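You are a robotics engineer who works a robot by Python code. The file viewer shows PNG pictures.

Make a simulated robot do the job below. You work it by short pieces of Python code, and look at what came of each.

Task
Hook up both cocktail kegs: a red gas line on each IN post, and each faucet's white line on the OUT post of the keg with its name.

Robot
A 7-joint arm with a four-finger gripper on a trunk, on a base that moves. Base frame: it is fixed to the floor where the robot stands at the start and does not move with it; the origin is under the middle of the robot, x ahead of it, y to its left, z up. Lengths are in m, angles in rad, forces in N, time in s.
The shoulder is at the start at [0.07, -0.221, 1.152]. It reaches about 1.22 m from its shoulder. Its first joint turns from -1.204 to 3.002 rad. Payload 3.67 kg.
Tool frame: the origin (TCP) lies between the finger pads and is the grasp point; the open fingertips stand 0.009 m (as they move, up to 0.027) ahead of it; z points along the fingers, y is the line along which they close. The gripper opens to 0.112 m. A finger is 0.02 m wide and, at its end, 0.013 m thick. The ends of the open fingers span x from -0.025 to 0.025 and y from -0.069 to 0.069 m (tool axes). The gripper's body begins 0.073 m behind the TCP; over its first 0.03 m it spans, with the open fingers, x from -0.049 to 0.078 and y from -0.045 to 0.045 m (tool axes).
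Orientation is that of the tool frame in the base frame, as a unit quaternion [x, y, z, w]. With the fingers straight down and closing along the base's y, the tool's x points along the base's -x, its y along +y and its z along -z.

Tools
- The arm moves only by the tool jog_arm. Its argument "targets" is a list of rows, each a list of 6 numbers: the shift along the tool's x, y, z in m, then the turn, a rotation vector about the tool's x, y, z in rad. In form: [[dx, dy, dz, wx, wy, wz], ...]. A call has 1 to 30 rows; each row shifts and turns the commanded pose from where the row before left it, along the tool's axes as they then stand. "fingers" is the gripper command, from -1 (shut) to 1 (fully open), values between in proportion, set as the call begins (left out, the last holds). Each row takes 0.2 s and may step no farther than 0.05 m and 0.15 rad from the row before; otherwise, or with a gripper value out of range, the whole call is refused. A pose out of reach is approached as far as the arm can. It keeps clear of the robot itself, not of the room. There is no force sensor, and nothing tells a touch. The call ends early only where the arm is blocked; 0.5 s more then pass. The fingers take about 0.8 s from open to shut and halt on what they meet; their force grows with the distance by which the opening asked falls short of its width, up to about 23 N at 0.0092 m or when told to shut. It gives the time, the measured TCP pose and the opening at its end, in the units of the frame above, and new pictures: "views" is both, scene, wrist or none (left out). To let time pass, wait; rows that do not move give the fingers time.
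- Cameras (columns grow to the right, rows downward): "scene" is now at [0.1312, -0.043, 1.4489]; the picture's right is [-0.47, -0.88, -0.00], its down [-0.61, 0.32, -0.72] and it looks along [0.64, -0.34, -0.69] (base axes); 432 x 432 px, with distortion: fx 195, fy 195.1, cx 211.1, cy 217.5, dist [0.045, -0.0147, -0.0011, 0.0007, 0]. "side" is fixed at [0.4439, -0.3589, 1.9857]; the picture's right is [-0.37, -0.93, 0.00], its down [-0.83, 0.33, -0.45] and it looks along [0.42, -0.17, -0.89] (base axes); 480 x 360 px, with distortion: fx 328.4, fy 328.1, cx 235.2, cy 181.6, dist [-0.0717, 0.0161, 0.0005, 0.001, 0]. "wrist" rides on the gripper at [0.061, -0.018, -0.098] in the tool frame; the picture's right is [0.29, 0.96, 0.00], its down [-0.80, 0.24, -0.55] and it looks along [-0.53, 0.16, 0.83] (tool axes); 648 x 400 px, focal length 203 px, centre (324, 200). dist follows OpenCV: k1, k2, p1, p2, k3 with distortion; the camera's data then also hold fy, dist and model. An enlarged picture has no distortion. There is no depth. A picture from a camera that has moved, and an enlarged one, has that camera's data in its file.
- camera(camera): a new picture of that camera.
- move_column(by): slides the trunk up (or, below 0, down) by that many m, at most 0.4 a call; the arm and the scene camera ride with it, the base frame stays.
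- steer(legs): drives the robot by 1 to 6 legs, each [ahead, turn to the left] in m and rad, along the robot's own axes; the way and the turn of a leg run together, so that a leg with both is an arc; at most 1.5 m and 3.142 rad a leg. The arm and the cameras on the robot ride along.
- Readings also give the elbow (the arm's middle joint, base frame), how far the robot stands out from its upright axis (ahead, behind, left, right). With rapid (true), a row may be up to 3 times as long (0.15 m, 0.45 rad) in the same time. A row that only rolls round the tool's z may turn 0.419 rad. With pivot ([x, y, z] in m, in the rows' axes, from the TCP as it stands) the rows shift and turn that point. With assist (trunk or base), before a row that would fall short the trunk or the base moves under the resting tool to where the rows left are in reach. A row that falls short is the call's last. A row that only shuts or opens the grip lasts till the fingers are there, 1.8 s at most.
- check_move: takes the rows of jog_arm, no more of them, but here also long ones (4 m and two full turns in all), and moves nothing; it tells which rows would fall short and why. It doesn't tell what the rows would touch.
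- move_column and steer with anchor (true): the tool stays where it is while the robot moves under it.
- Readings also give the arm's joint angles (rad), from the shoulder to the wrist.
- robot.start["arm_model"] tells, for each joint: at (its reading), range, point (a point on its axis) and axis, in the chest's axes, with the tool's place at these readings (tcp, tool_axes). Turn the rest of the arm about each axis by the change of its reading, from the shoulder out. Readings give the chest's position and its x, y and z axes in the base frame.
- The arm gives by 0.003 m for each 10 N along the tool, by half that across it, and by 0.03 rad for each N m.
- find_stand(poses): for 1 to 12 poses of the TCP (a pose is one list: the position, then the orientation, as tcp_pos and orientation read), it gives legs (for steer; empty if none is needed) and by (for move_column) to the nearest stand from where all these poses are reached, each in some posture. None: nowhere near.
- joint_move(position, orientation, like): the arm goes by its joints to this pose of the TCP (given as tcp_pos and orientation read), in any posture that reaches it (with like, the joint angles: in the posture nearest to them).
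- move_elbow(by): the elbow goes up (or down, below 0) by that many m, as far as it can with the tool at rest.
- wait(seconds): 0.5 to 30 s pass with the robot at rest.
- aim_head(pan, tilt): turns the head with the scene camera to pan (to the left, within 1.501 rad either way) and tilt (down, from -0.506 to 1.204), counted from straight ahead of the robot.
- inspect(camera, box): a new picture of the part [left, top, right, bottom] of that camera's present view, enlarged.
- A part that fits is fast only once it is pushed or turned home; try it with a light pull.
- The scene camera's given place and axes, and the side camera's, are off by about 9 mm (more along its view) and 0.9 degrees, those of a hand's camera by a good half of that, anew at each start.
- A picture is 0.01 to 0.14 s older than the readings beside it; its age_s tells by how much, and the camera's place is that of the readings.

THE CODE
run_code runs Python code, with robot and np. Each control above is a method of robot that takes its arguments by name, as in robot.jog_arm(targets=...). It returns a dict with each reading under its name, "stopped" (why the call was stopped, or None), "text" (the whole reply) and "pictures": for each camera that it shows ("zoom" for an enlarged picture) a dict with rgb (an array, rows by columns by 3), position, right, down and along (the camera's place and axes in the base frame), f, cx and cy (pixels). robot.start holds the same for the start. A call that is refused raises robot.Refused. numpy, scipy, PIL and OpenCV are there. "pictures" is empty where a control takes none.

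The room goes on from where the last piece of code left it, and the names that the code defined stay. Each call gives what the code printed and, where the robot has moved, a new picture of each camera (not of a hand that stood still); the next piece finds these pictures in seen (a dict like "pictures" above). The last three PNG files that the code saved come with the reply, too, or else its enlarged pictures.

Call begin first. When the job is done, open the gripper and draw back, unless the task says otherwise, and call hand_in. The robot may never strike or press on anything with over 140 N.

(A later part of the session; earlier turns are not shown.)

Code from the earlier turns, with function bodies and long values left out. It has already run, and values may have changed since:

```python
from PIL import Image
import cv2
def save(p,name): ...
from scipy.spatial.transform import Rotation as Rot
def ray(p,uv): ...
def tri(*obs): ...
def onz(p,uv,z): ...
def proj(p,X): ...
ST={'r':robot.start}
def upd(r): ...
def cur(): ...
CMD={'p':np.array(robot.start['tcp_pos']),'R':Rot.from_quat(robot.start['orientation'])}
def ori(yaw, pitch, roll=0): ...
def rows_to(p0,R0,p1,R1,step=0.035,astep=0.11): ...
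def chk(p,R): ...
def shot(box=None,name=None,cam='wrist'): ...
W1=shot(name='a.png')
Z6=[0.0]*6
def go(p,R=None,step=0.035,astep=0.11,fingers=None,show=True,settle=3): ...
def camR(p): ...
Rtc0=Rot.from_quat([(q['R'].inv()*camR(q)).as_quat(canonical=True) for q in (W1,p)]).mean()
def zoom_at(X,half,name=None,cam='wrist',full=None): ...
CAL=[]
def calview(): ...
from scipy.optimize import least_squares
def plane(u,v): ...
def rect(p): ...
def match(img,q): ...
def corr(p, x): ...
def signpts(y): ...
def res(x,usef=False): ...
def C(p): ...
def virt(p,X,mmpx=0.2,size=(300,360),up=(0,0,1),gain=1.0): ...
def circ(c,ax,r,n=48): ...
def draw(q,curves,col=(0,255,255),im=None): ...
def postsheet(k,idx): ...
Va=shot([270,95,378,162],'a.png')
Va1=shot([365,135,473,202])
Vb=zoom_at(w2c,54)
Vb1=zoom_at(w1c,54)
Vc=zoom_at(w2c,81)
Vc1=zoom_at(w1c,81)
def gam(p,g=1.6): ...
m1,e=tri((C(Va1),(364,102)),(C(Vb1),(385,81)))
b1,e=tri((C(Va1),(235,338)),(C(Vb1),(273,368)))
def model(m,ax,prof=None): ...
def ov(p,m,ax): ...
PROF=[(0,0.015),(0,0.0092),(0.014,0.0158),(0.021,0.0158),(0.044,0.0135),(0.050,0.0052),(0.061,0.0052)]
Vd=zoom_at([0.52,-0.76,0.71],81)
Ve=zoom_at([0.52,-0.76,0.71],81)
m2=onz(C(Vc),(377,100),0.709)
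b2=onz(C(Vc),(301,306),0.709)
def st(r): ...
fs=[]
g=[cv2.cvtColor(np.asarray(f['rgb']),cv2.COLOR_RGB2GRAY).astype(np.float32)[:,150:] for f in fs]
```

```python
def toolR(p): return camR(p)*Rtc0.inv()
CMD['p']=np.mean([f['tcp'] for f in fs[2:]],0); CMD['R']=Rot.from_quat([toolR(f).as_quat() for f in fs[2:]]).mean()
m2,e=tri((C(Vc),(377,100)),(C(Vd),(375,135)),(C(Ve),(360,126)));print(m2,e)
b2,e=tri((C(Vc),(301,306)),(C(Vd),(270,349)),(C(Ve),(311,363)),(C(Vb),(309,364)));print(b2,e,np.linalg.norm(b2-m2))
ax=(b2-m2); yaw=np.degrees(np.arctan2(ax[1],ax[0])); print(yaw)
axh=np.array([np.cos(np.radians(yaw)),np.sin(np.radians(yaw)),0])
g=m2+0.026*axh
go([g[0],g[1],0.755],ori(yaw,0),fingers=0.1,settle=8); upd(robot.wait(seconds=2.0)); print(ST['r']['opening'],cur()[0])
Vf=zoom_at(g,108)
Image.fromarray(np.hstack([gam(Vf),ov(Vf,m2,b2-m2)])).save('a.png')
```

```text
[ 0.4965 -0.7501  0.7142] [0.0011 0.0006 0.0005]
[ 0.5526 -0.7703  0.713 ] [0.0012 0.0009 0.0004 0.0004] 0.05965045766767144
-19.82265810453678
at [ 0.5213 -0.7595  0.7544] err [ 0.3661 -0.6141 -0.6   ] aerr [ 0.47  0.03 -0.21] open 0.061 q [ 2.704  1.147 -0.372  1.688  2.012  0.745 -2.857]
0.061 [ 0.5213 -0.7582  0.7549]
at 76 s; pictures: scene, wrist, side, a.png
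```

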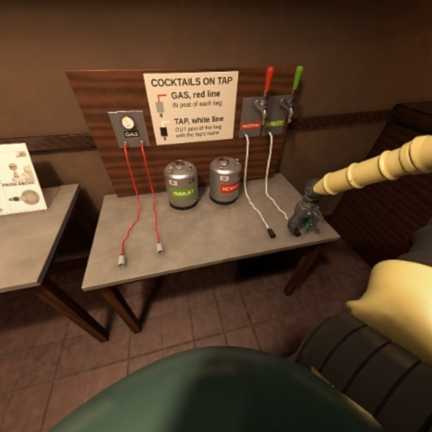

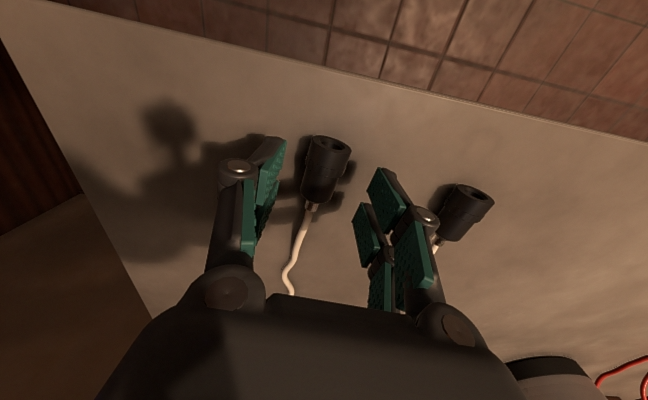

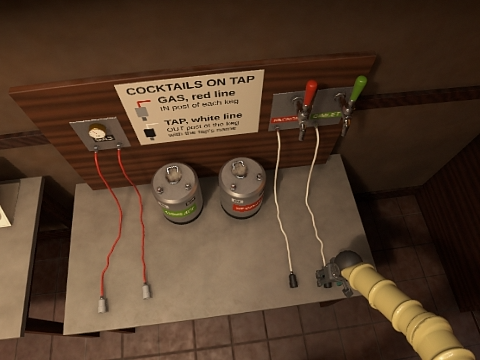

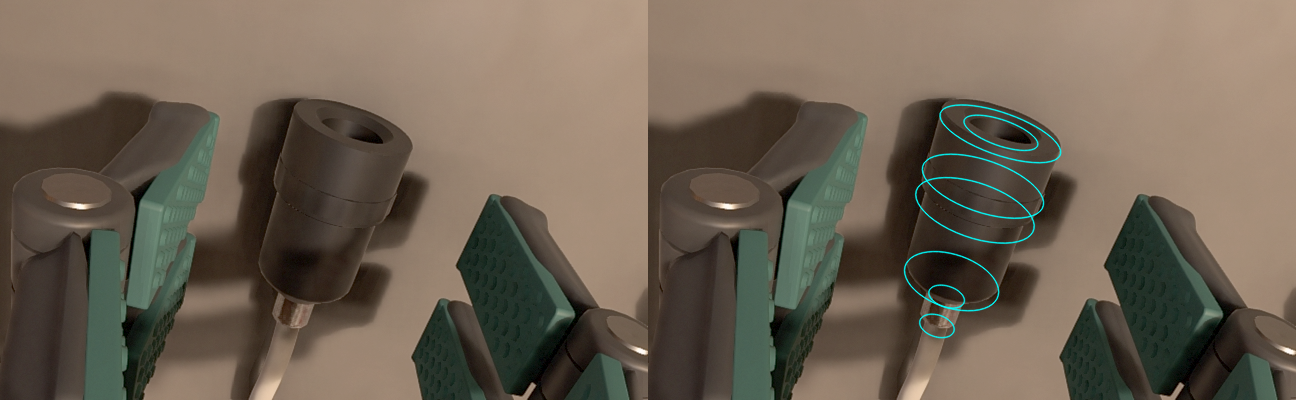

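```python
allv=[d['full'] for d in CAL]+fs+[W1]
Rs=Rot.from_quat([(q['R'].inv()*camR(q)).as_quat(canonical=True) for q in allv]); Rn=Rs.mean()
print(((Rs*Rn.inv()).as_rotvec(degrees=True)).round(2)); print((Rn*Rtc0.inv()).as_rotvec(degrees=True))
print(np.array([toolR(q).inv().apply(q['position']-q['tcp']) for q in allv]).std(0))
go([g[0],g[1],0.727],step=0.008,settle=6)
r=upd(robot.jog_arm(targets=[Z6]*3,fingers=-0.3)); print(r['opening'],r['tcp_pos'])
r=upd(robot.jog_arm(targets=[Z6]*5,fingers=-1)); print(r['opening'],r['tcp_pos'])
Vg=zoom_at(g,108)
Image.fromarray(np.hstack([gam(Vg),ov(Vg,m2,b2-m2)])).save('a.png')
```

```text
[[-0.15 -0.04  0.11]
 [ 0.05 -0.06  0.02]
 [ 0.11 -0.19  0.05]
 [-0.06 -0.07 -0.05]
 [-0.    0.09  0.04]
 [ 0.01 -0.01  0.01]
 [-0.08 -0.06 -0.09]
 [-0.12  0.01  0.  ]
 [-0.07  0.02  0.23]
 [ 0.18  0.01 -0.08]
 [ 0.05  0.01  0.12]
 [ 0.08  0.02 -0.13]
 [ 0.04  0.04  0.02]
 [-0.    0.1  -0.09]
 [ 0.08  0.06 -0.  ]
 [ 0.03 -0.02  0.02]
 [ 0.03 -0.02  0.01]
 [ 0.07 -0.01 -0.14]
 [-0.05  0.04 -0.06]
 [-0.04  0.03  0.05]
 [-0.06  0.03 -0.06]
 [-0.08  0.04  0.03]]
[ 0.1126  0.0035 -0.0692]
[0.0007 0.0006 0.0008]
at [ 0.5226 -0.7571  0.7278] err [1.6661 1.7859 0.8   ] aerr [ 0.47  0.03 -0.21] open 0.061 q [ 2.621  1.161 -0.321  1.677  1.986  0.716 -2.831]
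0.0394 [0.5219, -0.7576, 0.7274]
0.0278 [0.5223, -0.7583, 0.7268]
at 81 s; pictures: scene, wrist, side, a.png
```

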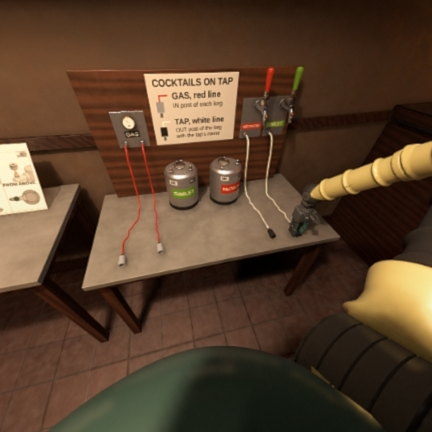

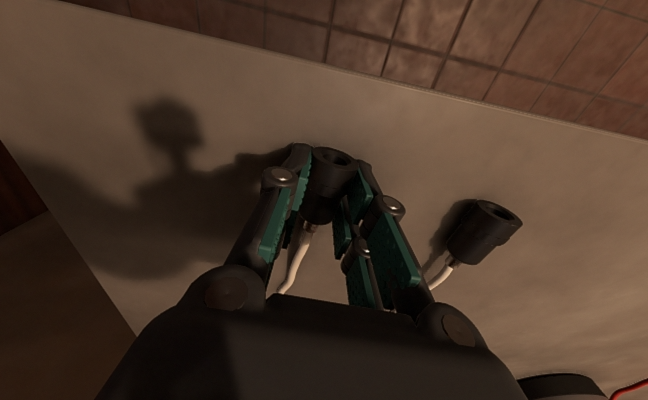

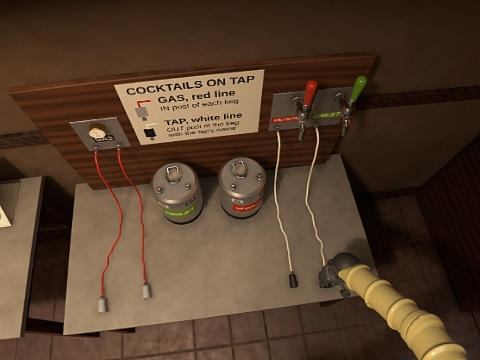

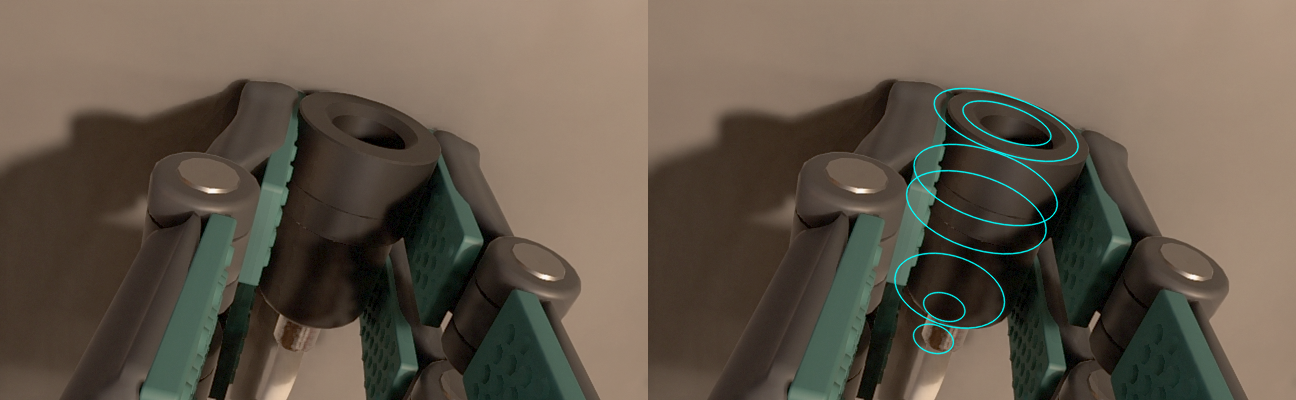

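```python
go([0.545,-0.762,0.80],step=0.015)
go([0.62,-0.72,0.93],ori(-19,25),step=0.02,astep=0.06)
go([0.70,-0.66,1.02],ori(-16,60),step=0.02,astep=0.06)
a=shot([230,70,400,300],'a.png',cam='side')
```

```text
at [ 0.546  -0.7605  0.8019] err [1.  1.5 1.9] aerr [ 0.49  0.15 -0.21] open 0.0278 q [ 2.74   1.108 -0.344  1.67   2.061  0.82  -2.875]
at [ 0.6224 -0.7196  0.931 ] err [2.4 0.4 1. ] aerr [-0.03  0.2   0.13] open 0.0278 q [ 2.925  0.911 -0.45   1.861  1.883  0.424 -2.606]
at [ 0.7007 -0.6571  1.0233] err [0.7 2.9 3.3] aerr [ 0.16 -0.3  -0.22] open 0.0278 q [ 2.506  0.248 -0.696  2.039  2.426 -0.775 -2.581]
at 89 s; pictures: scene, wrist, side, a.png
```

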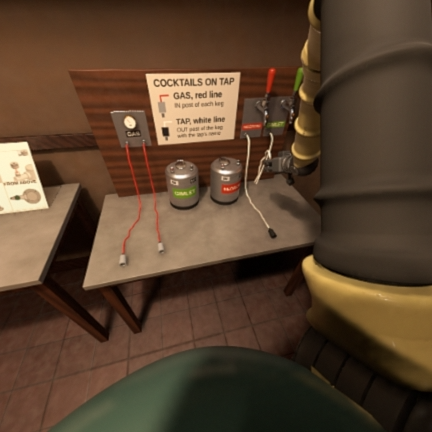

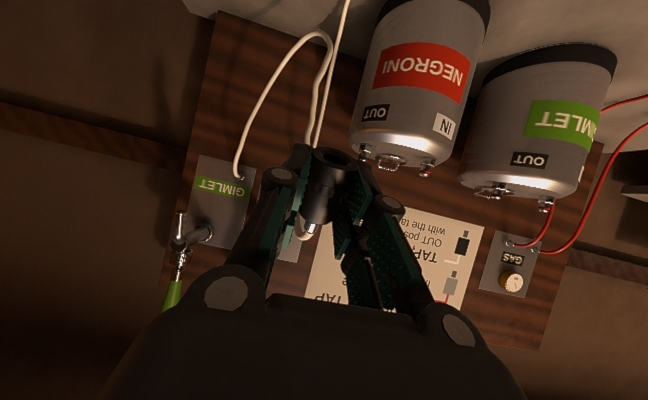

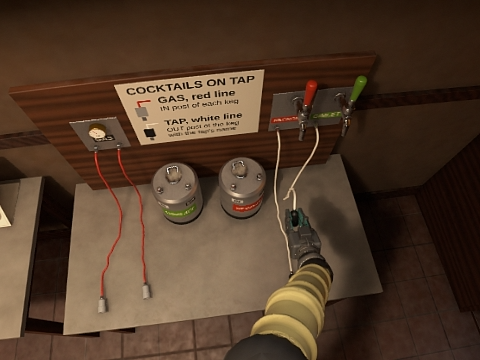

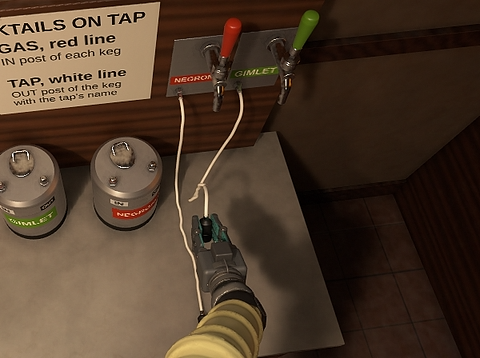

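```python
def chkpath(wps):
    p0,R0=CMD['p'],CMD['R'];rows=[]
    for p,R in wps:
        rows+=rows_to(p0,R0,np.array(p,float),R,0.15,0.3); p0,R0=np.array(p,float),R
    print(len(rows),robot.check_move(targets=rows)['text'])
chkpath([([0.80,-0.62,1.18],ori(-14,90)),([0.97,-0.42,1.18],ori(-14,90)),([0.965,-0.39,0.96],ori(-14,90))])
print(ST['r']['text'])
# hose shape
fw=C(seen['wrist']); sd=seen['side']
print('low point',tri((fw,(318,33)),(a,(192,198))))
```

```text
6 would fall short: row 3, 4, 5, 6 (row 3: joint 5, 7 at its end (1 is at the shoulder); short by 0.044 m and 0.017 rad; another posture of the arm reaches the last pose; with assist the robot looks for a place from which the rows are in reach)
t: 89.3
tcp_pos: [0.7007, -0.6571, 1.0233]
orientation: [0.123, 0.856, -0.069, 0.497]
opening: 0.0278
joint angles: [2.506, 0.248, -0.696, 2.039, 2.426, -0.775, -2.581]
elbow: [0.3867, -0.3703, 1.5342]
joints allow a turn about the tool's z of: [6.283, -1.745]
trunk travel left (down, up): [-0.6, 0.24]
robot x, y, heading: [0.0017, -0.0008, -0.005]
stands out: [0.743, 0.28, 0.3, 0.692]
chest position: [0.0003, 0.0, 1.1521]
chest axes: [[1.0, 0.0, -0.0001], [0.0, 1.0, 0.0004], [0.0001, -0.0004, 1.0]]
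head pan, tilt: [-0.485, 0.763]
low point (array([ 0.8605, -0.7406,  0.8065]), array([0.0011, 0.0011]))
at 89 s; pictures: scene, wrist, side
```

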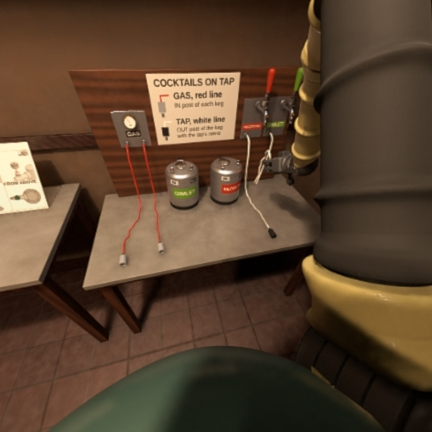

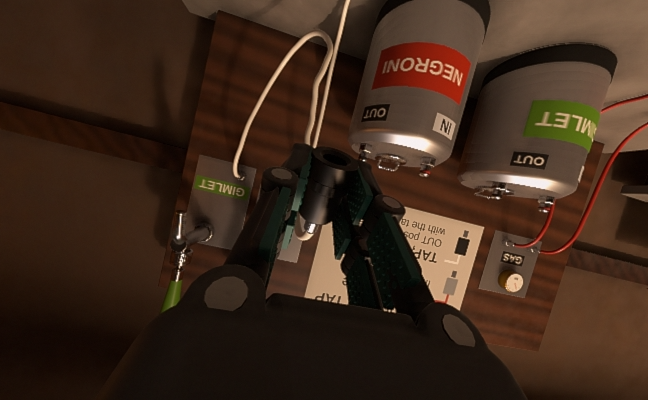

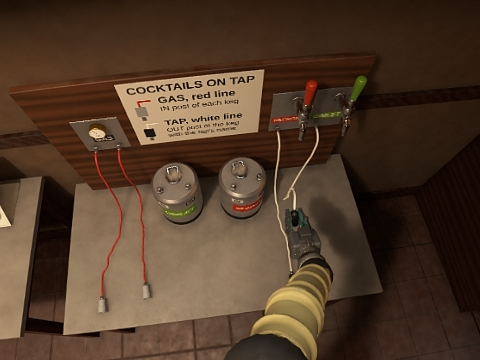

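```python
AM=robot.start['arm_model']
def fk(q,chest=None):
    if chest is None: chest=np.array(ST['r']['chest position'])
    R=Rot.identity();t=np.zeros(3)
    for i in range(7):
        a=np.array(AM['axis'][i]);a=a/np.linalg.norm(a);pt=np.array(AM['point'][i])
        Ri=Rot.from_rotvec(a*(q[i]-AM['at'][i]))
        t=R.apply(pt-Ri.apply(pt))+t; R=R*Ri
    return R.apply(AM['tcp'])+t+chest, R*Rot.from_matrix(np.array(AM['tool_axes']).T)
q=np.array(ST['r']['joint angles']); p,R=fk(q); print(p,R.as_quat(),cur()[0])
for q6 in (-0.4,-0.1,0.0):
    q2=q.copy();q2[5]=q6;p,R=fk(q2);print(q6,p,R.as_matrix()[:,2],R.as_matrix()[:,0])
def ik(p,R,q0,w=0.02):
    f=lambda q:np.r_[(fk(q)[0]-p),0.3*(fk(q)[1]*R.inv()).as_rotvec(),w*0.05*(q-q0)]
    rg=np.array(AM['range']); s=least_squares(f,np.clip(q0,rg[:,0]+.01,rg[:,1]-.01),bounds=(rg[:,0],rg[:,1])); return s.x,np.abs(s.fun[:6]).max()
q2=q.copy();q2[5]=-0.08;pA,RA=fk(q2)
print(ik(np.array([0.68,-0.70,1.0]),RA,q2))
```

```text
[ 0.7003 -0.6561  1.0237] [ 0.1229  0.8569 -0.0687  0.4958] [ 0.7007 -0.6571  1.0233]
-0.4 [ 0.6426 -0.6841  0.9717] [ 0.5724 -0.3658 -0.7338] [-0.7039  0.2397 -0.6686]
-0.1 [ 0.5833 -0.6984  0.946 ] [ 0.3046 -0.4308 -0.8495] [-0.8162  0.3417 -0.4659]
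0.0 [ 0.5619 -0.7014  0.9412] [ 0.208  -0.4441 -0.8715] [-0.8379  0.3788 -0.393 ]
(array([ 2.5557,  0.3029, -0.5485,  1.8308,  2.4609,  0.1979, -2.6261]), np.float64(1.8966954623326847e-06))
at 89 s; pictures: none, as the robot has not moved
```

```python
q2=q.copy();q2[5]=-0.15;pA,RA=fk(q2)
go(pA,RA,step=0.02,astep=0.06)
qq=np.array(ST['r']['joint angles'])
qf=qq.copy(); qf[4]-=np.pi; qf[5]*=-1; qf[6]+=np.pi
print(qf, fk(qf)[0], fk(qq)[0])
for t in np.linspace(0,1,7):
    p_,R_=fk(qq+(qf-qq)*t); print(p_,(R_*RA.inv()).as_rotvec(degrees=True))
```

```text
at [ 0.5949 -0.6959  0.9518] err [1.1355 0.715  2.6039] aerr [ 0.17 -0.11 -0.08] open 0.0278 q [ 2.498  0.227 -0.709  2.039  2.285 -0.164 -2.423]
[ 2.498   0.227  -0.709   2.039  -0.8566  0.164   0.7186] [ 0.5954 -0.6953  0.9532] [ 0.5954 -0.6953  0.9533]
[ 0.5954 -0.6953  0.9533] [ 0.2292 -0.2083 -0.0352]
[ 0.5791 -0.6894  0.9444] [ 2.5439  4.0381 -1.5026]
[ 0.5651 -0.6948  0.9429] [ 1.5172  7.2071 -3.492 ]
[ 0.5611 -0.7053  0.9473] [-1.3082  7.7884 -4.7132]
[ 0.5685 -0.7127  0.9533] [-3.6192  5.701  -4.3727]
[ 0.583  -0.71    0.9564] [-3.3793  2.3008 -2.518 ]
[ 0.5954 -0.6953  0.9532] [ 0.2376 -0.2076 -0.0326]
at 92 s; pictures: scene, wrist, side
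```

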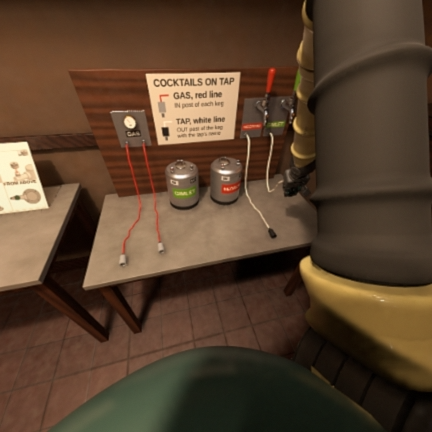

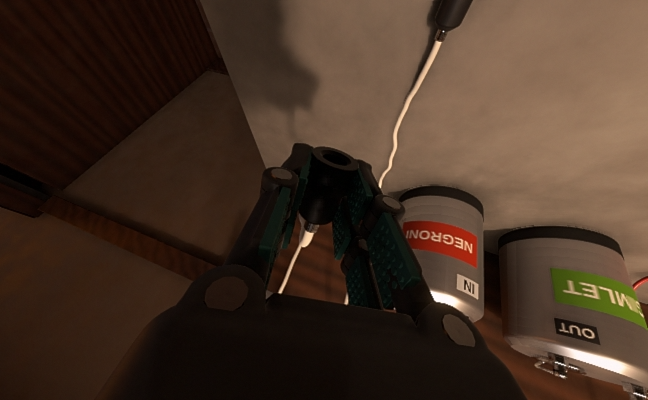

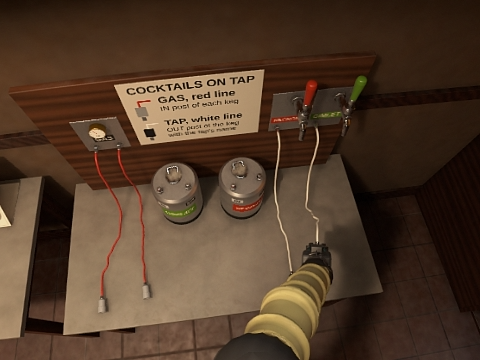

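```python
qt=qf.copy(); qt[5]=0.35; pB,RB=fk(qt)
r=upd(robot.joint_move(position=list(map(float,pB)),orientation=list(map(float,RB.as_quat())),like=list(map(float,qt)))); print(r['text'])
r=upd(robot.jog_arm(targets=[Z6]*3)); print(cur()[0],pB)
CMD['p'],CMD['R']=cur()
chkpath([([0.70,-0.66,1.02],ori(-16,60)),([0.80,-0.62,1.18],ori(-14,90)),([0.97,-0.42,1.18],ori(-14,90)),([0.965,-0.39,0.96],ori(-14,90))])
```

```text
Traceback (most recent call last):
  File "code27", line 3, in <module>
    r=upd(robot.joint_move(position=list(map(float,pB)),orientation=list(map(float,RB.as_quat())),like=list(map(float,qt)))); print(r['text'])
          ~~~~~~~~~~~~~~~~^^^^^^^^^^^^^^^^^^^^^^^^^^^^^^^^^^^^^^^^^^^^^^^^^^^^^^^^^^^^^^^^^^^^^^^^^^^^^^^^^^^^^^^^^^^^^^^^^
Refused: it found no way there; nothing moved
at 92 s; pictures: scene, wrist, side
```

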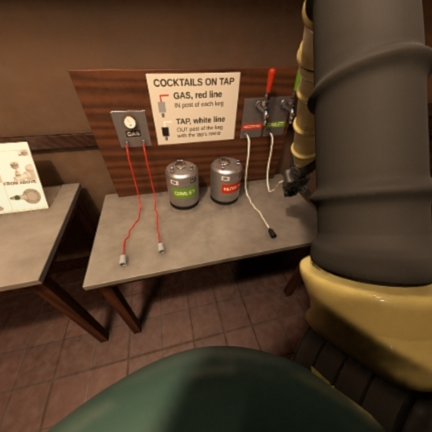

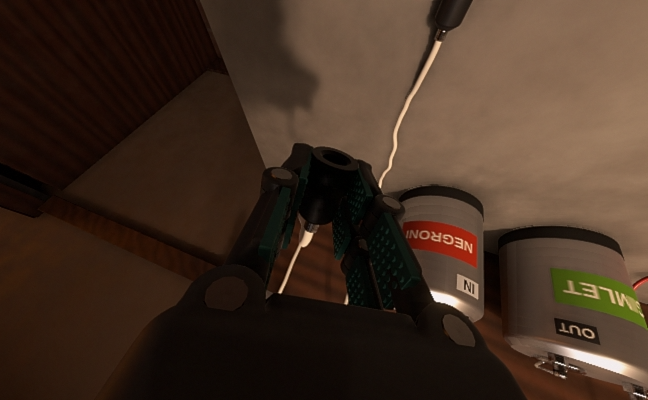

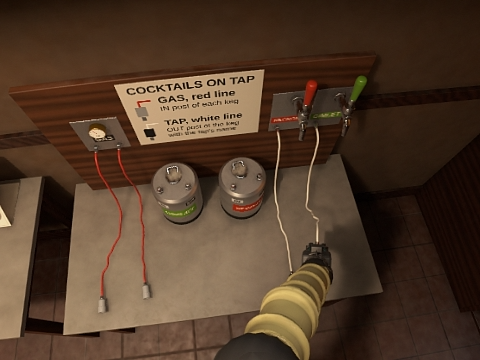

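```python
def sim(qa,qb):
    pa,Ra=fk(qa)
    for t in np.linspace(0,1,7):
        p_,R_=fk(qa+(qb-qa)*t); print(' ',p_,R_.as_matrix()[:,2],R_.as_matrix()[:,0])
pB,RB=np.array([0.70,-0.66,1.02]),ori(-16,60)
qt,e=ik(pB,RB,np.array([2.6,0.8,-0.3,2.0,-0.2,0.5,-0.3])); print(qt,e); sim(qq,qt)
```

```text
[ 2.8377  0.7176 -0.4652  2.0332 -0.2914  0.4644 -0.3465] 9.213657603535097e-07
  [ 0.5954 -0.6953  0.9533] [ 0.3546 -0.4194 -0.8357] [-0.8003  0.3261 -0.5032]
  [ 0.5791 -0.6869  0.9383] [ 0.3011 -0.3562 -0.8846] [-0.8351  0.3493 -0.4249]
  [ 0.5734 -0.6891  0.9333] [ 0.2868 -0.3513 -0.8913] [-0.8503  0.3353 -0.4057]
  [ 0.5848 -0.6964  0.9378] [ 0.3416 -0.3784 -0.8603] [-0.8378  0.2923 -0.4612]
  [ 0.6143 -0.6997  0.9527] [ 0.4711 -0.395  -0.7887] [-0.7807  0.2296 -0.5813]
  [ 0.6565 -0.6896  0.9799] [ 0.6511 -0.358  -0.6692] [-0.6603  0.1674 -0.7321]
  [ 0.7  -0.66  1.02] [ 0.8325 -0.2387 -0.5   ] [-0.4806  0.1378 -0.866 ]
at 92 s; pictures: none, as the robot has not moved
```

```python
def jm(p,R,like):
    r=upd(robot.joint_move(position=list(map(float,p)),orientation=list(map(float,R.as_quat())),like=list(map(float,like))))
    r=upd(robot.jog_arm(targets=[Z6]*3)); print(cur()[0],p,r['joint angles'],r['opening'])
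    CMD['p'],CMD['R']=cur()
try:
    jm(pB,RB,qt)
    chkpath([([0.80,-0.62,1.18],ori(-14,90)),([0.97,-0.42,1.18],ori(-14,90)),([0.965,-0.39,0.96],ori(-14,90))])
except robot.Refused as e: print(e)
```

```text
it found no way there; nothing moved
at 92 s; pictures: scene, wrist, side
```

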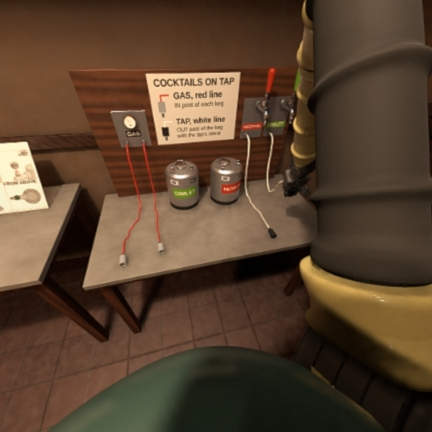

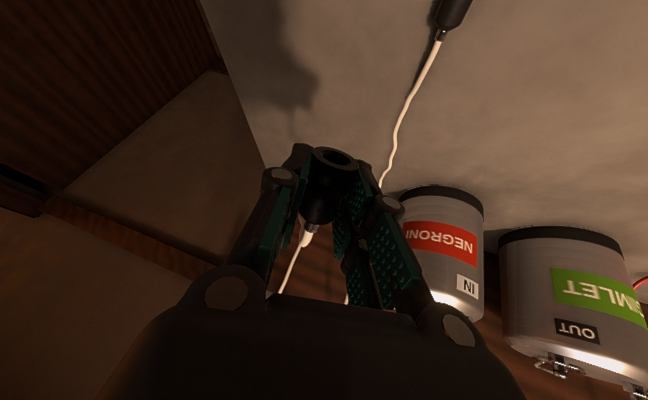

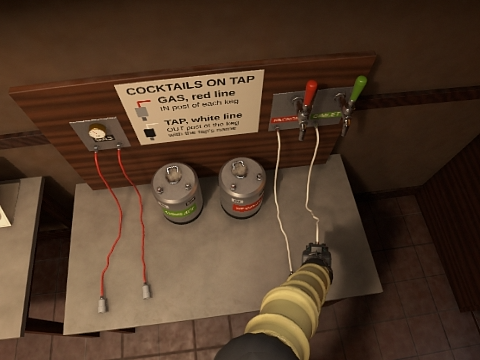

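```python
def jstep(dq,show=True):
    q=np.array(ST['r']['joint angles']); p0,R0=fk(q); p1,R1=fk(q+dq)
    go(CMD['p']+(p1-p0),(R1*R0.inv())*CMD['R'],step=0.02,astep=0.06,settle=1,show=show)
jstep(np.array([0,0,0,0,0,0.3,0]))
jstep(np.array([0,0,0,0,0,0.22,0]))
```

```text
at [ 0.5315 -0.7125  0.943 ] err [1.5097 0.4118 0.8648] aerr [0.01 0.2  0.08] open 0.0278 q [ 2.487  0.222 -0.71   2.039  2.29   0.133 -2.426]
at [ 0.4839 -0.7193  0.9503] err [ 1.8156 -0.6313  2.0879] aerr [ 0.1  -0.23 -0.01] open 0.0278 q [ 2.487  0.22  -0.714  2.039  2.304  0.346 -2.433]
at 96 s; pictures: scene, wrist, side
```

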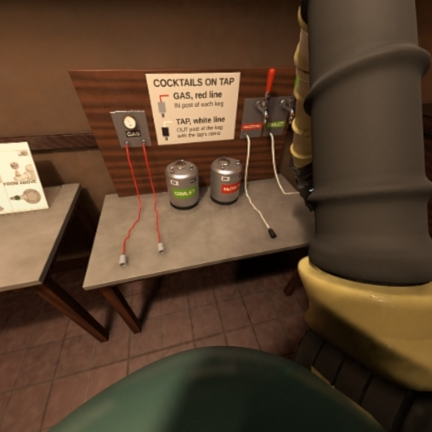

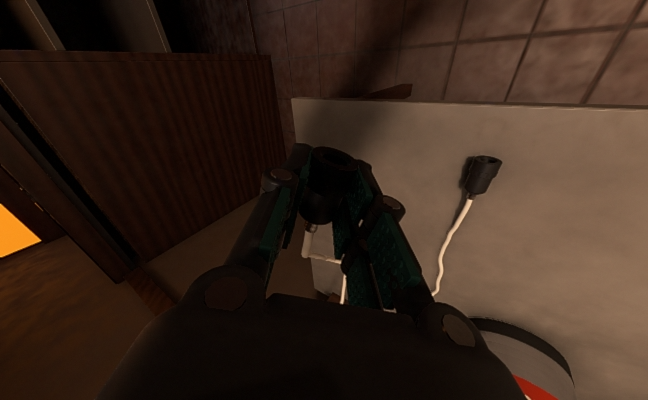

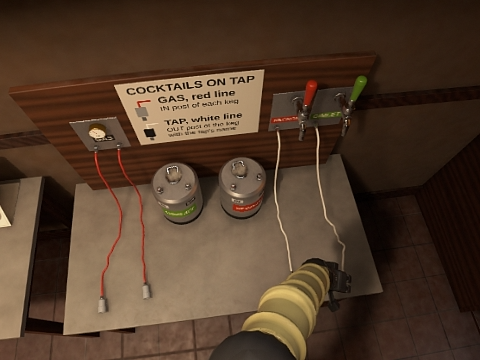

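```python
def jstep(dq,dp=(0,0,0),show=True):
    q=np.array(ST['r']['joint angles']); p0,R0=fk(q); p1,R1=fk(q+dq)
    go(CMD['p']+(p1-p0)+dp,(R1*R0.inv())*CMD['R'],step=0.02,astep=0.04,settle=1,show=show)
for i in range(6):
    q=ST['r']['joint angles']
    jstep(np.array([0,0,0,0,-0.45,0.38-q[5],0.45]),(0.015,0,0.005) if i<3 else (0,0,0.01))
    if ST['r']['joint angles'][5]<0.15: break
chkpath([([0.70,-0.66,1.02],ori(-16,60)),([0.80,-0.62,1.18],ori(-14,90)),([0.97,-0.42,1.18],ori(-14,90)),([0.965,-0.39,0.96],ori(-14,90))])
```

```text
at [ 0.504  -0.7437  0.9753] err [0.922  3.9066 1.8037] aerr [ 0.12 -0.09 -0.28] open 0.0278 q [ 2.379  0.098 -0.792  2.012  2.265  0.258 -2.307]
at [ 0.511  -0.7737  1.0087] err [1.0301 0.5562 0.5929] aerr [ 0.11 -0.14 -0.3 ] open 0.0278 q [ 2.253 -0.012 -0.899  1.979  2.265  0.241 -2.217]
at [ 0.5178 -0.7957  1.0501] err [0.2947 0.2551 1.1672] aerr [-0.23 -0.11 -0.2 ] open 0.0278 q [ 2.107 -0.115 -1.037  1.951  2.269  0.227 -2.124]
at [ 0.5131 -0.8098  1.1014] err [0.8624 1.1293 1.1327] aerr [-0.07  0.03  0.13] open 0.0278 q [ 1.948 -0.201 -1.213  1.955  2.264  0.194 -2.025]
at [ 0.5095 -0.8163  1.1599] err [2.5073 1.119  1.4659] aerr [-0.11 -0.16  0.03] open 0.0278 q [ 1.773 -0.253 -1.403  1.951  2.264  0.197 -1.923]
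at [ 0.5102 -0.8125  1.2179] err [1.6106 2.0943 1.1358] aerr [ 0.18 -0.01 -0.05] open 0.0278 q [ 1.588 -0.269 -1.6    1.953  2.264  0.194 -1.827]
12 every row is in reach
at 106 s; pictures: scene, wrist, side
```

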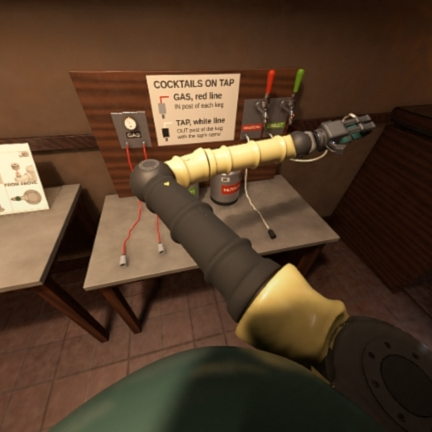

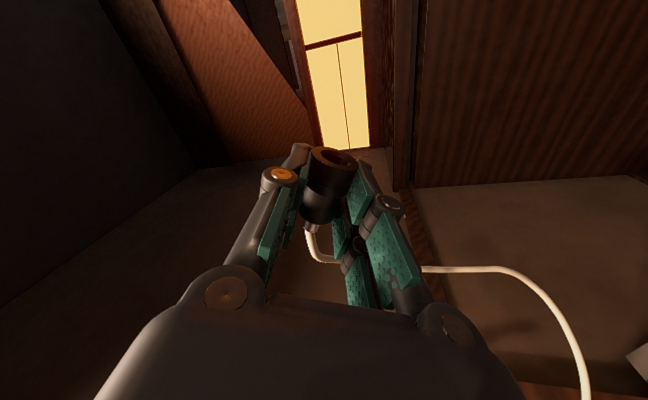

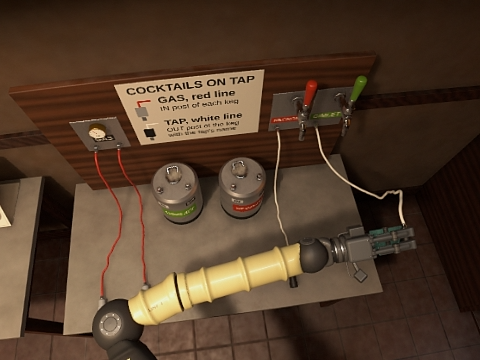

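```python
print(ST['r']['text']); print(cur()[1].as_matrix())
q=np.array(ST['r']['joint angles'])
qk=q.copy()
for wp in [([0.62,-0.74,1.18],ori(-45,80)),([0.72,-0.66,1.16],ori(-14,90)),([0.85,-0.55,1.18],ori(-14,90)),([0.965,-0.39,1.15],ori(-14,90)),([0.965,-0.39,0.96],ori(-14,90))]:
    pa,Ra=fk(qk)
    for t in np.linspace(0,1,11)[1:]:
        qk,e=ik(pa+(np.array(wp[0])-pa)*t,Ra*Rot.from_rotvec((Ra.inv()*wp[1]).as_rotvec()*t),qk)
    print(qk,e)
```

```text
t: 106.4
tcp_pos: [0.5102, -0.8125, 1.2179]
orientation: [-0.228, -0.604, 0.759, -0.09]
opening: 0.0278
joint angles: [1.588, -0.269, -1.6, 1.953, 2.264, 0.194, -1.827]
elbow: [0.5771, -0.117, 1.168]
joints allow a turn about the tool's z of: [5.236, -1.571]
trunk travel left (down, up): [-0.6, 0.24]
robot x, y, heading: [0.0017, -0.0008, -0.005]
stands out: [0.667, 0.28, 0.3, 0.849]
chest position: [0.0008, -0.0013, 1.1572]
chest axes: [[1.0, 0.0, -0.0004], [0.0, 1.0, 0.0006], [0.0004, -0.0006, 1.0]]
head pan, tilt: [-0.485, 0.763]
[[-0.8799  0.4116 -0.2372]
 [ 0.1387 -0.2549 -0.957 ]
 [-0.4544 -0.875   0.1672]]
[ 1.7766 -0.2725 -1.5247  2.1525  2.8251 -1.0727 -1.5901] 5.493699635540301e-07
[ 2.2889 -0.0021 -0.9346  2.0571  2.7578 -1.4028 -2.363 ] 2.0050172423181e-07
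[ 2.5674  0.2458 -0.3948  1.9339  2.8623 -1.0017 -2.968 ] 0.005177394781953978
[ 2.2048 -0.4014 -0.774   1.7545  2.8623 -0.847  -2.1408] 0.04521218510135538
[ 2.1225  0.2479 -0.1217  1.6804  2.8623 -1.1294 -3.002 ] 0.06646350138441788
at 106 s; pictures: none, as the robot has not moved
```

```python
pB,RB=np.array([0.70,-0.66,1.12]),ori(-20,70)
qt,e=ik(pB,RB,np.array([2.5,0.3,-0.7,2.0,-0.6,0.6,0.4])); print(qt,e); sim(q,qt)
port=np.array([0.995,-0.90,1.03])
print([np.linalg.norm(fk(q+(qt-q)*t)[0]-port).round(3) for t in np.linspace(0,1,7)])
```

```text
[ 2.6656  0.2512 -0.6787  2.0832 -0.5491  0.7834  0.3973] 7.945030885195351e-07
  [ 0.5107 -0.8124  1.218 ] [-0.2376 -0.9564  0.1697] [-0.8806  0.1384 -0.4532]
  [ 0.4557 -0.8468  1.211 ] [-0.2966 -0.9478  0.1171] [-0.8618  0.2128 -0.4605]
  [ 0.4387 -0.8719  1.1859] [-0.2335 -0.9719  0.0301] [-0.8561  0.1908 -0.4803]
  [ 0.464  -0.8802  1.1459] [-0.0469 -0.9932 -0.1066] [-0.827   0.0985 -0.5535]
  [ 0.5293 -0.8551  1.1057] [ 0.2499 -0.9318 -0.2634] [-0.7201  0.0031 -0.6939]
  [ 0.6188 -0.7819  1.09  ] [ 0.599  -0.7127 -0.365 ] [-0.5239 -0.0041 -0.8518]
  [ 0.7  -0.66  1.12] [ 0.883  -0.3214 -0.342 ] [-0.3214  0.117  -0.9397]
[np.float64(0.527), np.float64(0.571), np.float64(0.578), np.float64(0.544), np.float64(0.474), np.float64(0.399), np.float64(0.391)]
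at 106 s; pictures: none, as the robot has not moved
```

```python
go(CMD['p']+[0.06,0,0.0],step=0.02)
try:
    jm(pB,RB,qt)
    chkpath([([0.80,-0.62,1.18],ori(-14,90)),([0.97,-0.42,1.18],ori(-14,90)),([0.965,-0.39,0.96],ori(-14,90))])
except robot.Refused as e: print(e)
```

```text
at [ 0.5686 -0.8144  1.2202] err [0.0106 0.1943 3.4358] aerr [ 0.18 -0.01 -0.05] open 0.0278 q [ 1.688 -0.26  -1.492  1.826  2.281  0.354 -1.911]
[ 0.698  -0.6591  1.1205] [ 0.7  -0.66  1.12] [2.679, 0.265, -0.67, 2.082, -0.543, 0.773, 0.375] 0.0278
6 every row is in reach
at 114 s; pictures: scene, wrist, side
```

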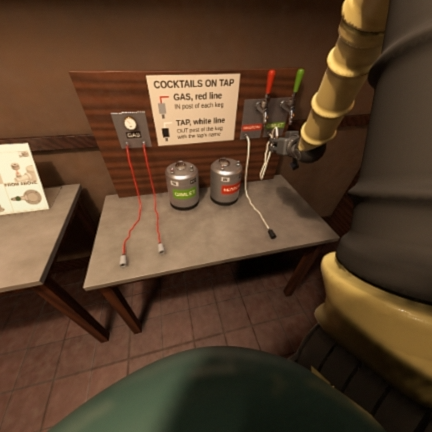

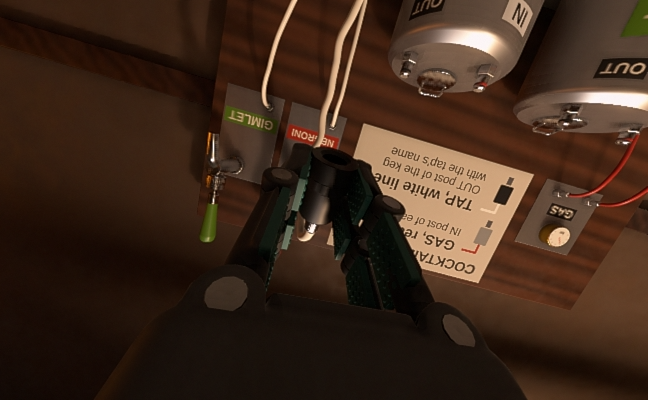

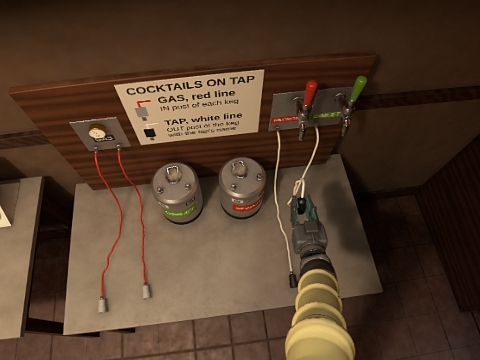

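```python
go([0.76,-0.58,1.20],ori(-14,90),step=0.02,astep=0.06)
go([0.82,-0.43,1.23],ori(-14,90),step=0.02,astep=0.06)
upd(robot.wait(seconds=1.0))
a=shot([140,70,380,250],'a.png',cam='side')
```

```text
at [ 0.7614 -0.5803  1.1989] err [ 1.4 -0.3 -1.1] aerr [-0.12  0.34  0.03] open 0.0278 q [ 2.66   0.195 -0.553  2.087 -0.375  1.084  0.279]
at [ 0.8199 -0.4297  1.2272] err [-0.1  0.3 -2.8] aerr [-0.12  0.34 -0.13] open 0.0278 q [ 2.653 -0.04  -0.363  2.101 -0.073  0.988  0.237]
at 120 s; pictures: scene, wrist, side, a.png
```

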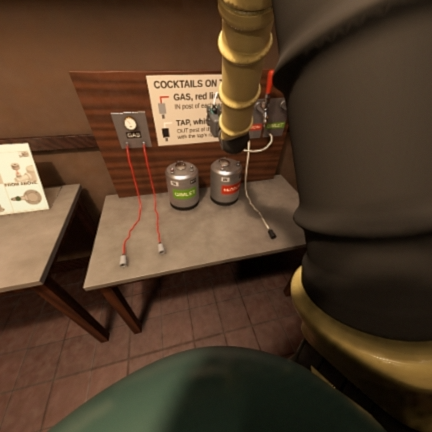

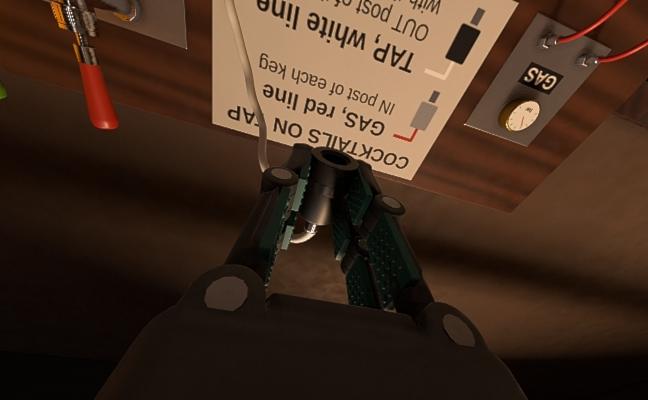

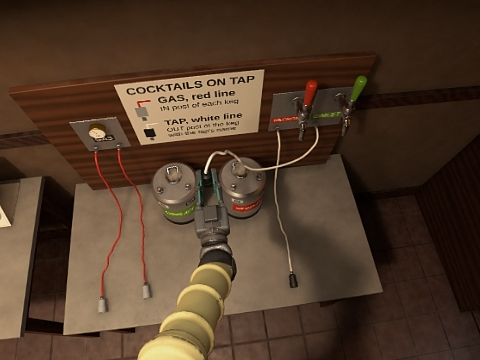

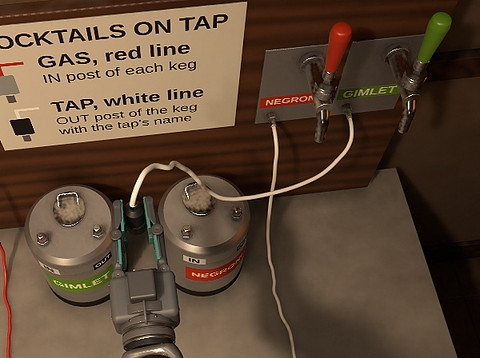

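```python
go([0.92,-0.39,1.22],step=0.02)
go([1.01,-0.39,1.18],step=0.02)
go([1.01,-0.39,1.09],step=0.02)
upd(robot.wait(seconds=1.0))
H1=shot([250,135,412,245]); H1b=shot([280,135,388,202])
Image.fromarray(np.hstack([gam(H1,2),gam(H1b,2)])).save('b.png')
a=shot([140,70,380,250],'a.png',cam='side')
```

```text
at [ 0.9201 -0.3888  1.2176] err [ 0.1  1.2 -2.4] aerr [-0.04  0.33 -0.05] open 0.0278 q [ 2.52  -0.099 -0.309  1.883  0.056  0.876  0.218]
at [ 1.013  -0.3895  1.1757] err [ 3.   0.5 -4.3] aerr [-0.03  0.41 -0.06] open 0.0278 q [ 2.347 -0.079 -0.302  1.642  0.11   0.808  0.19 ]
at [ 1.0091 -0.3908  1.0896] err [-0.9 -0.8 -0.4] aerr [-0.2   0.35 -0.05] open 0.0278 q [ 2.227 -0.07  -0.298  1.639  0.136  0.922  0.194]
at 127 s; pictures: scene, wrist, side, b.png, a.png
```

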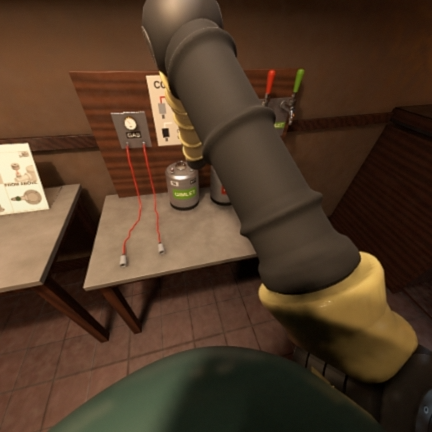

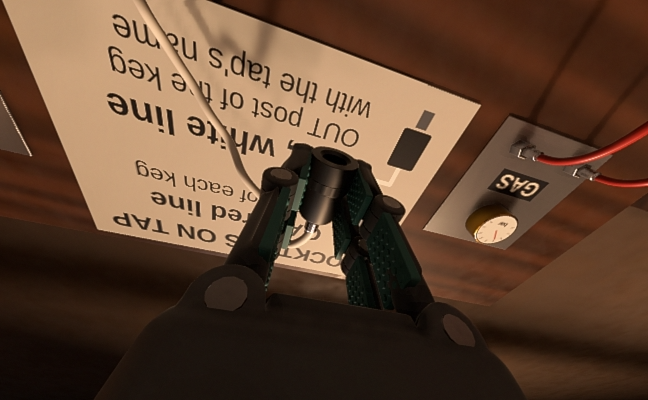

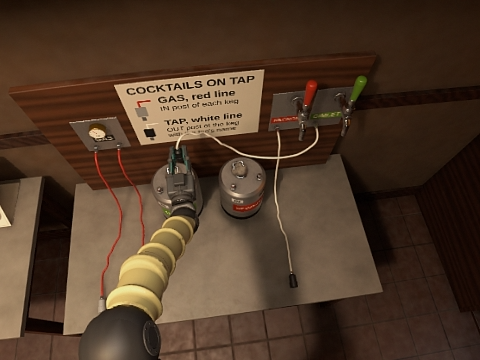

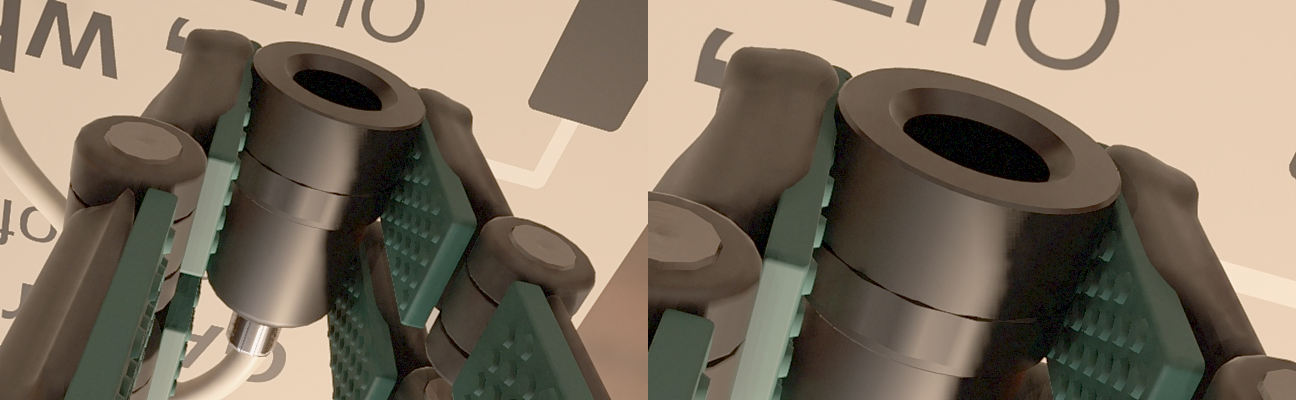

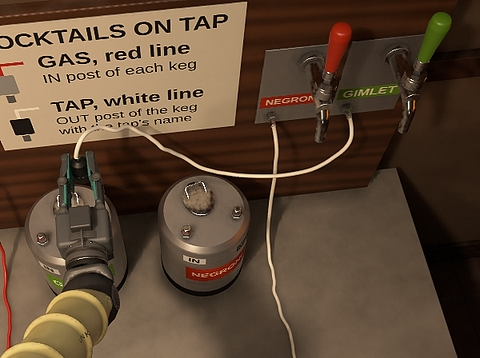

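```python
from scipy.ndimage import map_coordinates, gaussian_filter
def axv(a,a0):
    u=np.cross(a0,[0.3,0.5,0.81]);u/=np.linalg.norm(u);v=np.cross(a0,u)
    w=a0+a[0]*u+a[1]*v; return w/np.linalg.norm(w)
def samples(cam,m,ax,D):
    # D: dims dict. returns 3D points, tangents, tags
    o=cam['position']; w=(o-m)-((o-m)@ax)*ax; dist=np.linalg.norm(w); w/=dist; n=np.cross(ax,w)
    Ps=[];Ts=[];tg=[]
    def C_(s,r,a0,a1,k,tag):
        t=np.radians(np.linspace(a0,a1,k))
        Ps.append(m+s*ax+r*(np.outer(np.cos(t),w)+np.outer(np.sin(t),n))); Ts.append(np.outer(-np.sin(t),w)+np.outer(np.cos(t),n)); tg.extend([tag]*k)
    def L_(s0,s1,r,k,tag):
        t=np.arccos(r/dist)
        for sg in (1,-1):
            Ps.append(m+np.outer(np.linspace(s0,s1,k),ax)+r*(np.cos(t)*w+sg*np.sin(t)*n)); Ts.append(np.tile(ax,(k,1))); tg.extend([tag]*k)
    C_(0.0005,D['r0'],95,265,30,'far'); C_(0.0005,D['r0'],-80,80,20,'near'); C_(0,D['rc'],0,350,36,'cham')
    L_(0.002,0.012,D['r0'],8,'collar'); L_(0.026,0.040,D['rb'],10,'body'); C_(D['sb'],D['rb'],-75,75,24,'end'); C_(D['sr'],D['rr'],-65,65,20,'ring')
    L_(D['sf']-0.005,D['sf']-0.001,D['rf'],4,'fer'); C_(D['sf'],D['rf'],-70,70,10,'ferend')
    return np.vstack(Ps),np.vstack(Ts),np.array(tg)
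def prep(p):
    g=np.sqrt(np.asarray(p['rgb'],float).mean(2)); return gaussian_filter(g,0.8)
def edges(cam,G,Pw,Tw,rad):
    uv=proj(cam,Pw); t=proj(cam,Pw+1e-4*Tw)-uv; t/=np.linalg.norm(t,axis=1)[:,None]; nn=np.c_[-t[:,1],t[:,0]]
    s=np.arange(-rad,rad+0.01,0.25)
    val=0
    for k in (-1.5,0,1.5):
        xy=uv[:,None]+s[None,:,None]*nn[:,None]+k*t[:,None]
        val=val+map_coordinates(G,[xy[...,1],xy[...,0]],order=1,mode='nearest')
    gr=np.abs(val[:,4:]-val[:,:-4])/3; s=s[2:-2]
    j=(gr*np.exp(-0.5*(s/rad)**2)).argmax(1); strength=gr[np.arange(len(j)),j]
    ok=(strength>0.06)&(uv[:,0]>3)&(uv[:,0]<644)&(uv[:,1]>3)&(uv[:,1]<396)&(j>0)&(j<len(s)-1)
    return uv+s[j][:,None]*nn,nn,ok
DIM=dict(r0=0.015,rc=0.0095,rb=0.0132,sb=0.043,sr=0.0135,rr=0.0155,sf=0.060,rf=0.0052)
def fitconn(ps,m,ax,free=(),D=None,rads=(8,6,4,3,2),skip=(),sig=None):
    D=dict(D or DIM); ax=np.array(ax)/np.linalg.norm(ax); cams=[C(p) for p in ps]; Gs=[prep(p) for p in ps]
    nv=len(ps); x=np.r_[m,0,0,[D[k] for k in free],np.zeros(3*nv if sig else 0)]
    def un(x,i):
        d=dict(D); d.update(zip(free,x[5:5+len(free)])); off=x[5+len(free)+3*i:8+len(free)+3*i] if sig else 0
        return x[:3]+off,axv(x[3:5],ax),d
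    for rad in rads:
        E=[]
        for i,(c,G) in enumerate(zip(cams,Gs)):
            Pw,Tw,tg=samples(c,*un(x,i)); e,nn,ok=edges(c,G,Pw,Tw,rad*c['f']/812); E.append((e,nn,ok&~np.isin(tg,skip)))
        def f(x):
            o=[(((proj(c,samples(c,*un(x,i))[0])-e)*nn).sum(1))[ok] for i,(c,(e,nn,ok)) in enumerate(zip(cams,E))]
            o=np.concatenate(o); o=np.sign(o)*np.sqrt(np.log1p((o/0.8)**2))
            return np.r_[o,2*x[5+len(free):]/sig] if sig else o
        x=least_squares(f,x,x_scale=np.r_[[.001]*3,.02,.02,[.001]*(len(x)-5)],max_nfev=25).x
    ims=[]
    for i,(p,c,(e,nn,ok)) in enumerate(zip(ps,cams,E)):
        im=gam(p,2).copy(); uv=proj(c,samples(c,*un(x,i))[0])
        for u,k in zip(uv,ok): cv2.circle(im,tuple(np.round(u*16).astype(int)),20,(0,255,255) if k else (255,0,0),-1,cv2.LINE_AA,4)
        ims.append(im)
    _,a,d=un(x,0)
    return x[:3],a,d,ims,x[5+len(free):].reshape(-1,3)
c=C(H1b); o,d=ray(c,(333,139)); m0=o+d*0.131
o,d=ray(C(H1),(252,346)); tR=toolR(H1)
ax0=np.array([0,0,1.]); 
# ferrule end lies 60 mm from the mouth
from scipy.optimize import brentq
ts=np.linspace(0.12,0.2,200); t=ts[np.argmin([abs(np.linalg.norm(o+d*t-m0)-0.06)+0.1*np.linalg.norm((o+d*t-m0)[:2]) for t in ts])]; ax0=o+d*t-m0
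print(m0,ax0/np.linalg.norm(ax0))
mh,ah,Dh,ims,_=fitconn([H1,H1b],m0,ax0,free=('rc','rb','sb','sr','sf','rf'),skip=('collar',))
print(mh,ah,Dh, tR.inv().apply(mh-H1['tcp']))
Image.fromarray(np.hstack(ims)).save('a.png')
```

```text
[ 1.0276 -0.395   1.0645] [-0.0541  0.0209  0.9983]
[ 1.0306 -0.3953  1.0653] [-0.0203  0.0078  0.9998] {'r0': 0.015, 'rc': np.float64(0.010435773578236957), 'rb': np.float64(0.013969811669187959), 'sb': np.float64(0.045423252408239675), 'sr': np.float64(0.013893911192364905), 'rr': 0.0155, 'sf': np.float64(0.06188071573243194), 'rf': np.float64(0.004719017173382527)} [0.0245 0.0012 0.0223]
at 127 s; pictures: a.png
```

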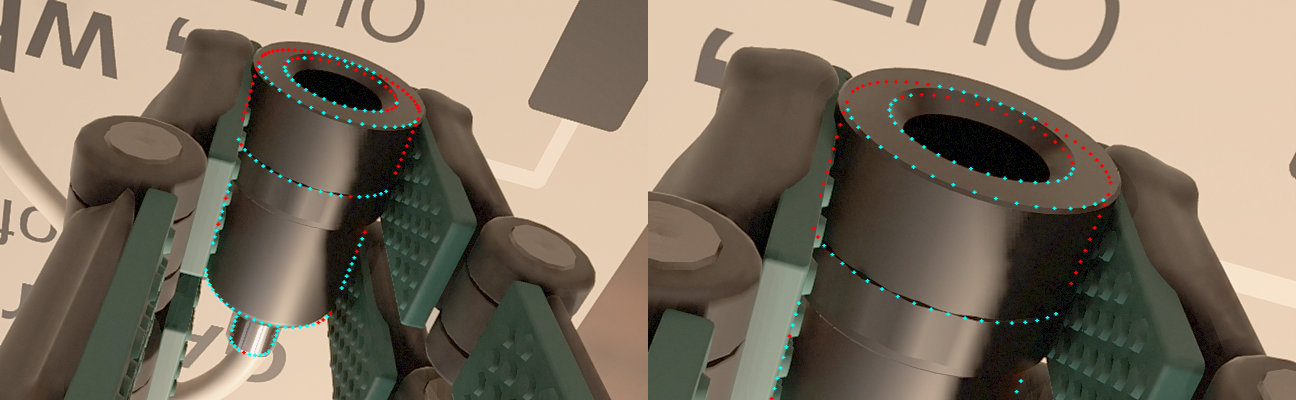

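```python
def circfit(p,pts,r,m0,ax0):
    c=C(p); pts=np.array(pts,float)
    def f(x):
        uv=proj(c,circ(x[:3],axv(x[3:],ax0),r,720)); 
        a=uv[:-1];b=uv[1:]; out=[]
        for q in pts:
            j=np.linalg.norm(a-q,axis=1).argmin(); t=b[j]-a[j]; t/=np.linalg.norm(t); w=q-a[j]; out.append(t[0]*w[1]-t[1]*w[0])
        return np.array(out)
    s=least_squares(f,np.r_[m0,0,0],x_scale=[.001]*3+[.02]*2); return s.x[:3],axv(s.x[3:],ax0),s.fun
m0,ax0,e=circfit(H1b,[(191,92),(215,74),(260,68),(330,80),(400,110),(455,150),(472,182),(455,205),(400,214),(330,202),(260,174),(205,130)],0.015,m0,np.array([0,0,1.]))
print(m0,ax0,e)
DIM.update(rc=0.0098,rb=0.0133,sb=0.043,sr=0.0135,sf=0.059,rf=0.0047)
mh,ah,Dh,ims,_=fitconn([H1,H1b],m0,ax0,free=('rc','rb','sb','sr','sf','rf'),skip=('collar',),rads=(12,8,6,4,3,2))
print(mh,ah,Dh, tR.inv().apply(mh-H1['tcp']))
Image.fromarray(np.hstack(ims)).save('a.png')
```

```text
[ 1.0237 -0.3948  1.0628] [0.0444 0.005  0.999 ] [-0.6414  0.7329 -0.406  -0.6163  0.9014  0.3207 -0.8708  0.728   0.2306 -0.3246 -0.8852  1.0748]
[ 1.0226 -0.3947  1.0618] [0.034  0.0006 0.9994] {'r0': 0.015, 'rc': np.float64(0.009773328591884253), 'rb': np.float64(0.013191974008543135), 'sb': np.float64(0.04436552757975584), 'sr': np.float64(0.012590256141764157), 'rr': 0.0155, 'sf': np.float64(0.059926050533902236), 'rf': np.float64(0.005386598919067781)} [ 0.028  -0.0002  0.0143]
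at 127 s; pictures: a.png
```

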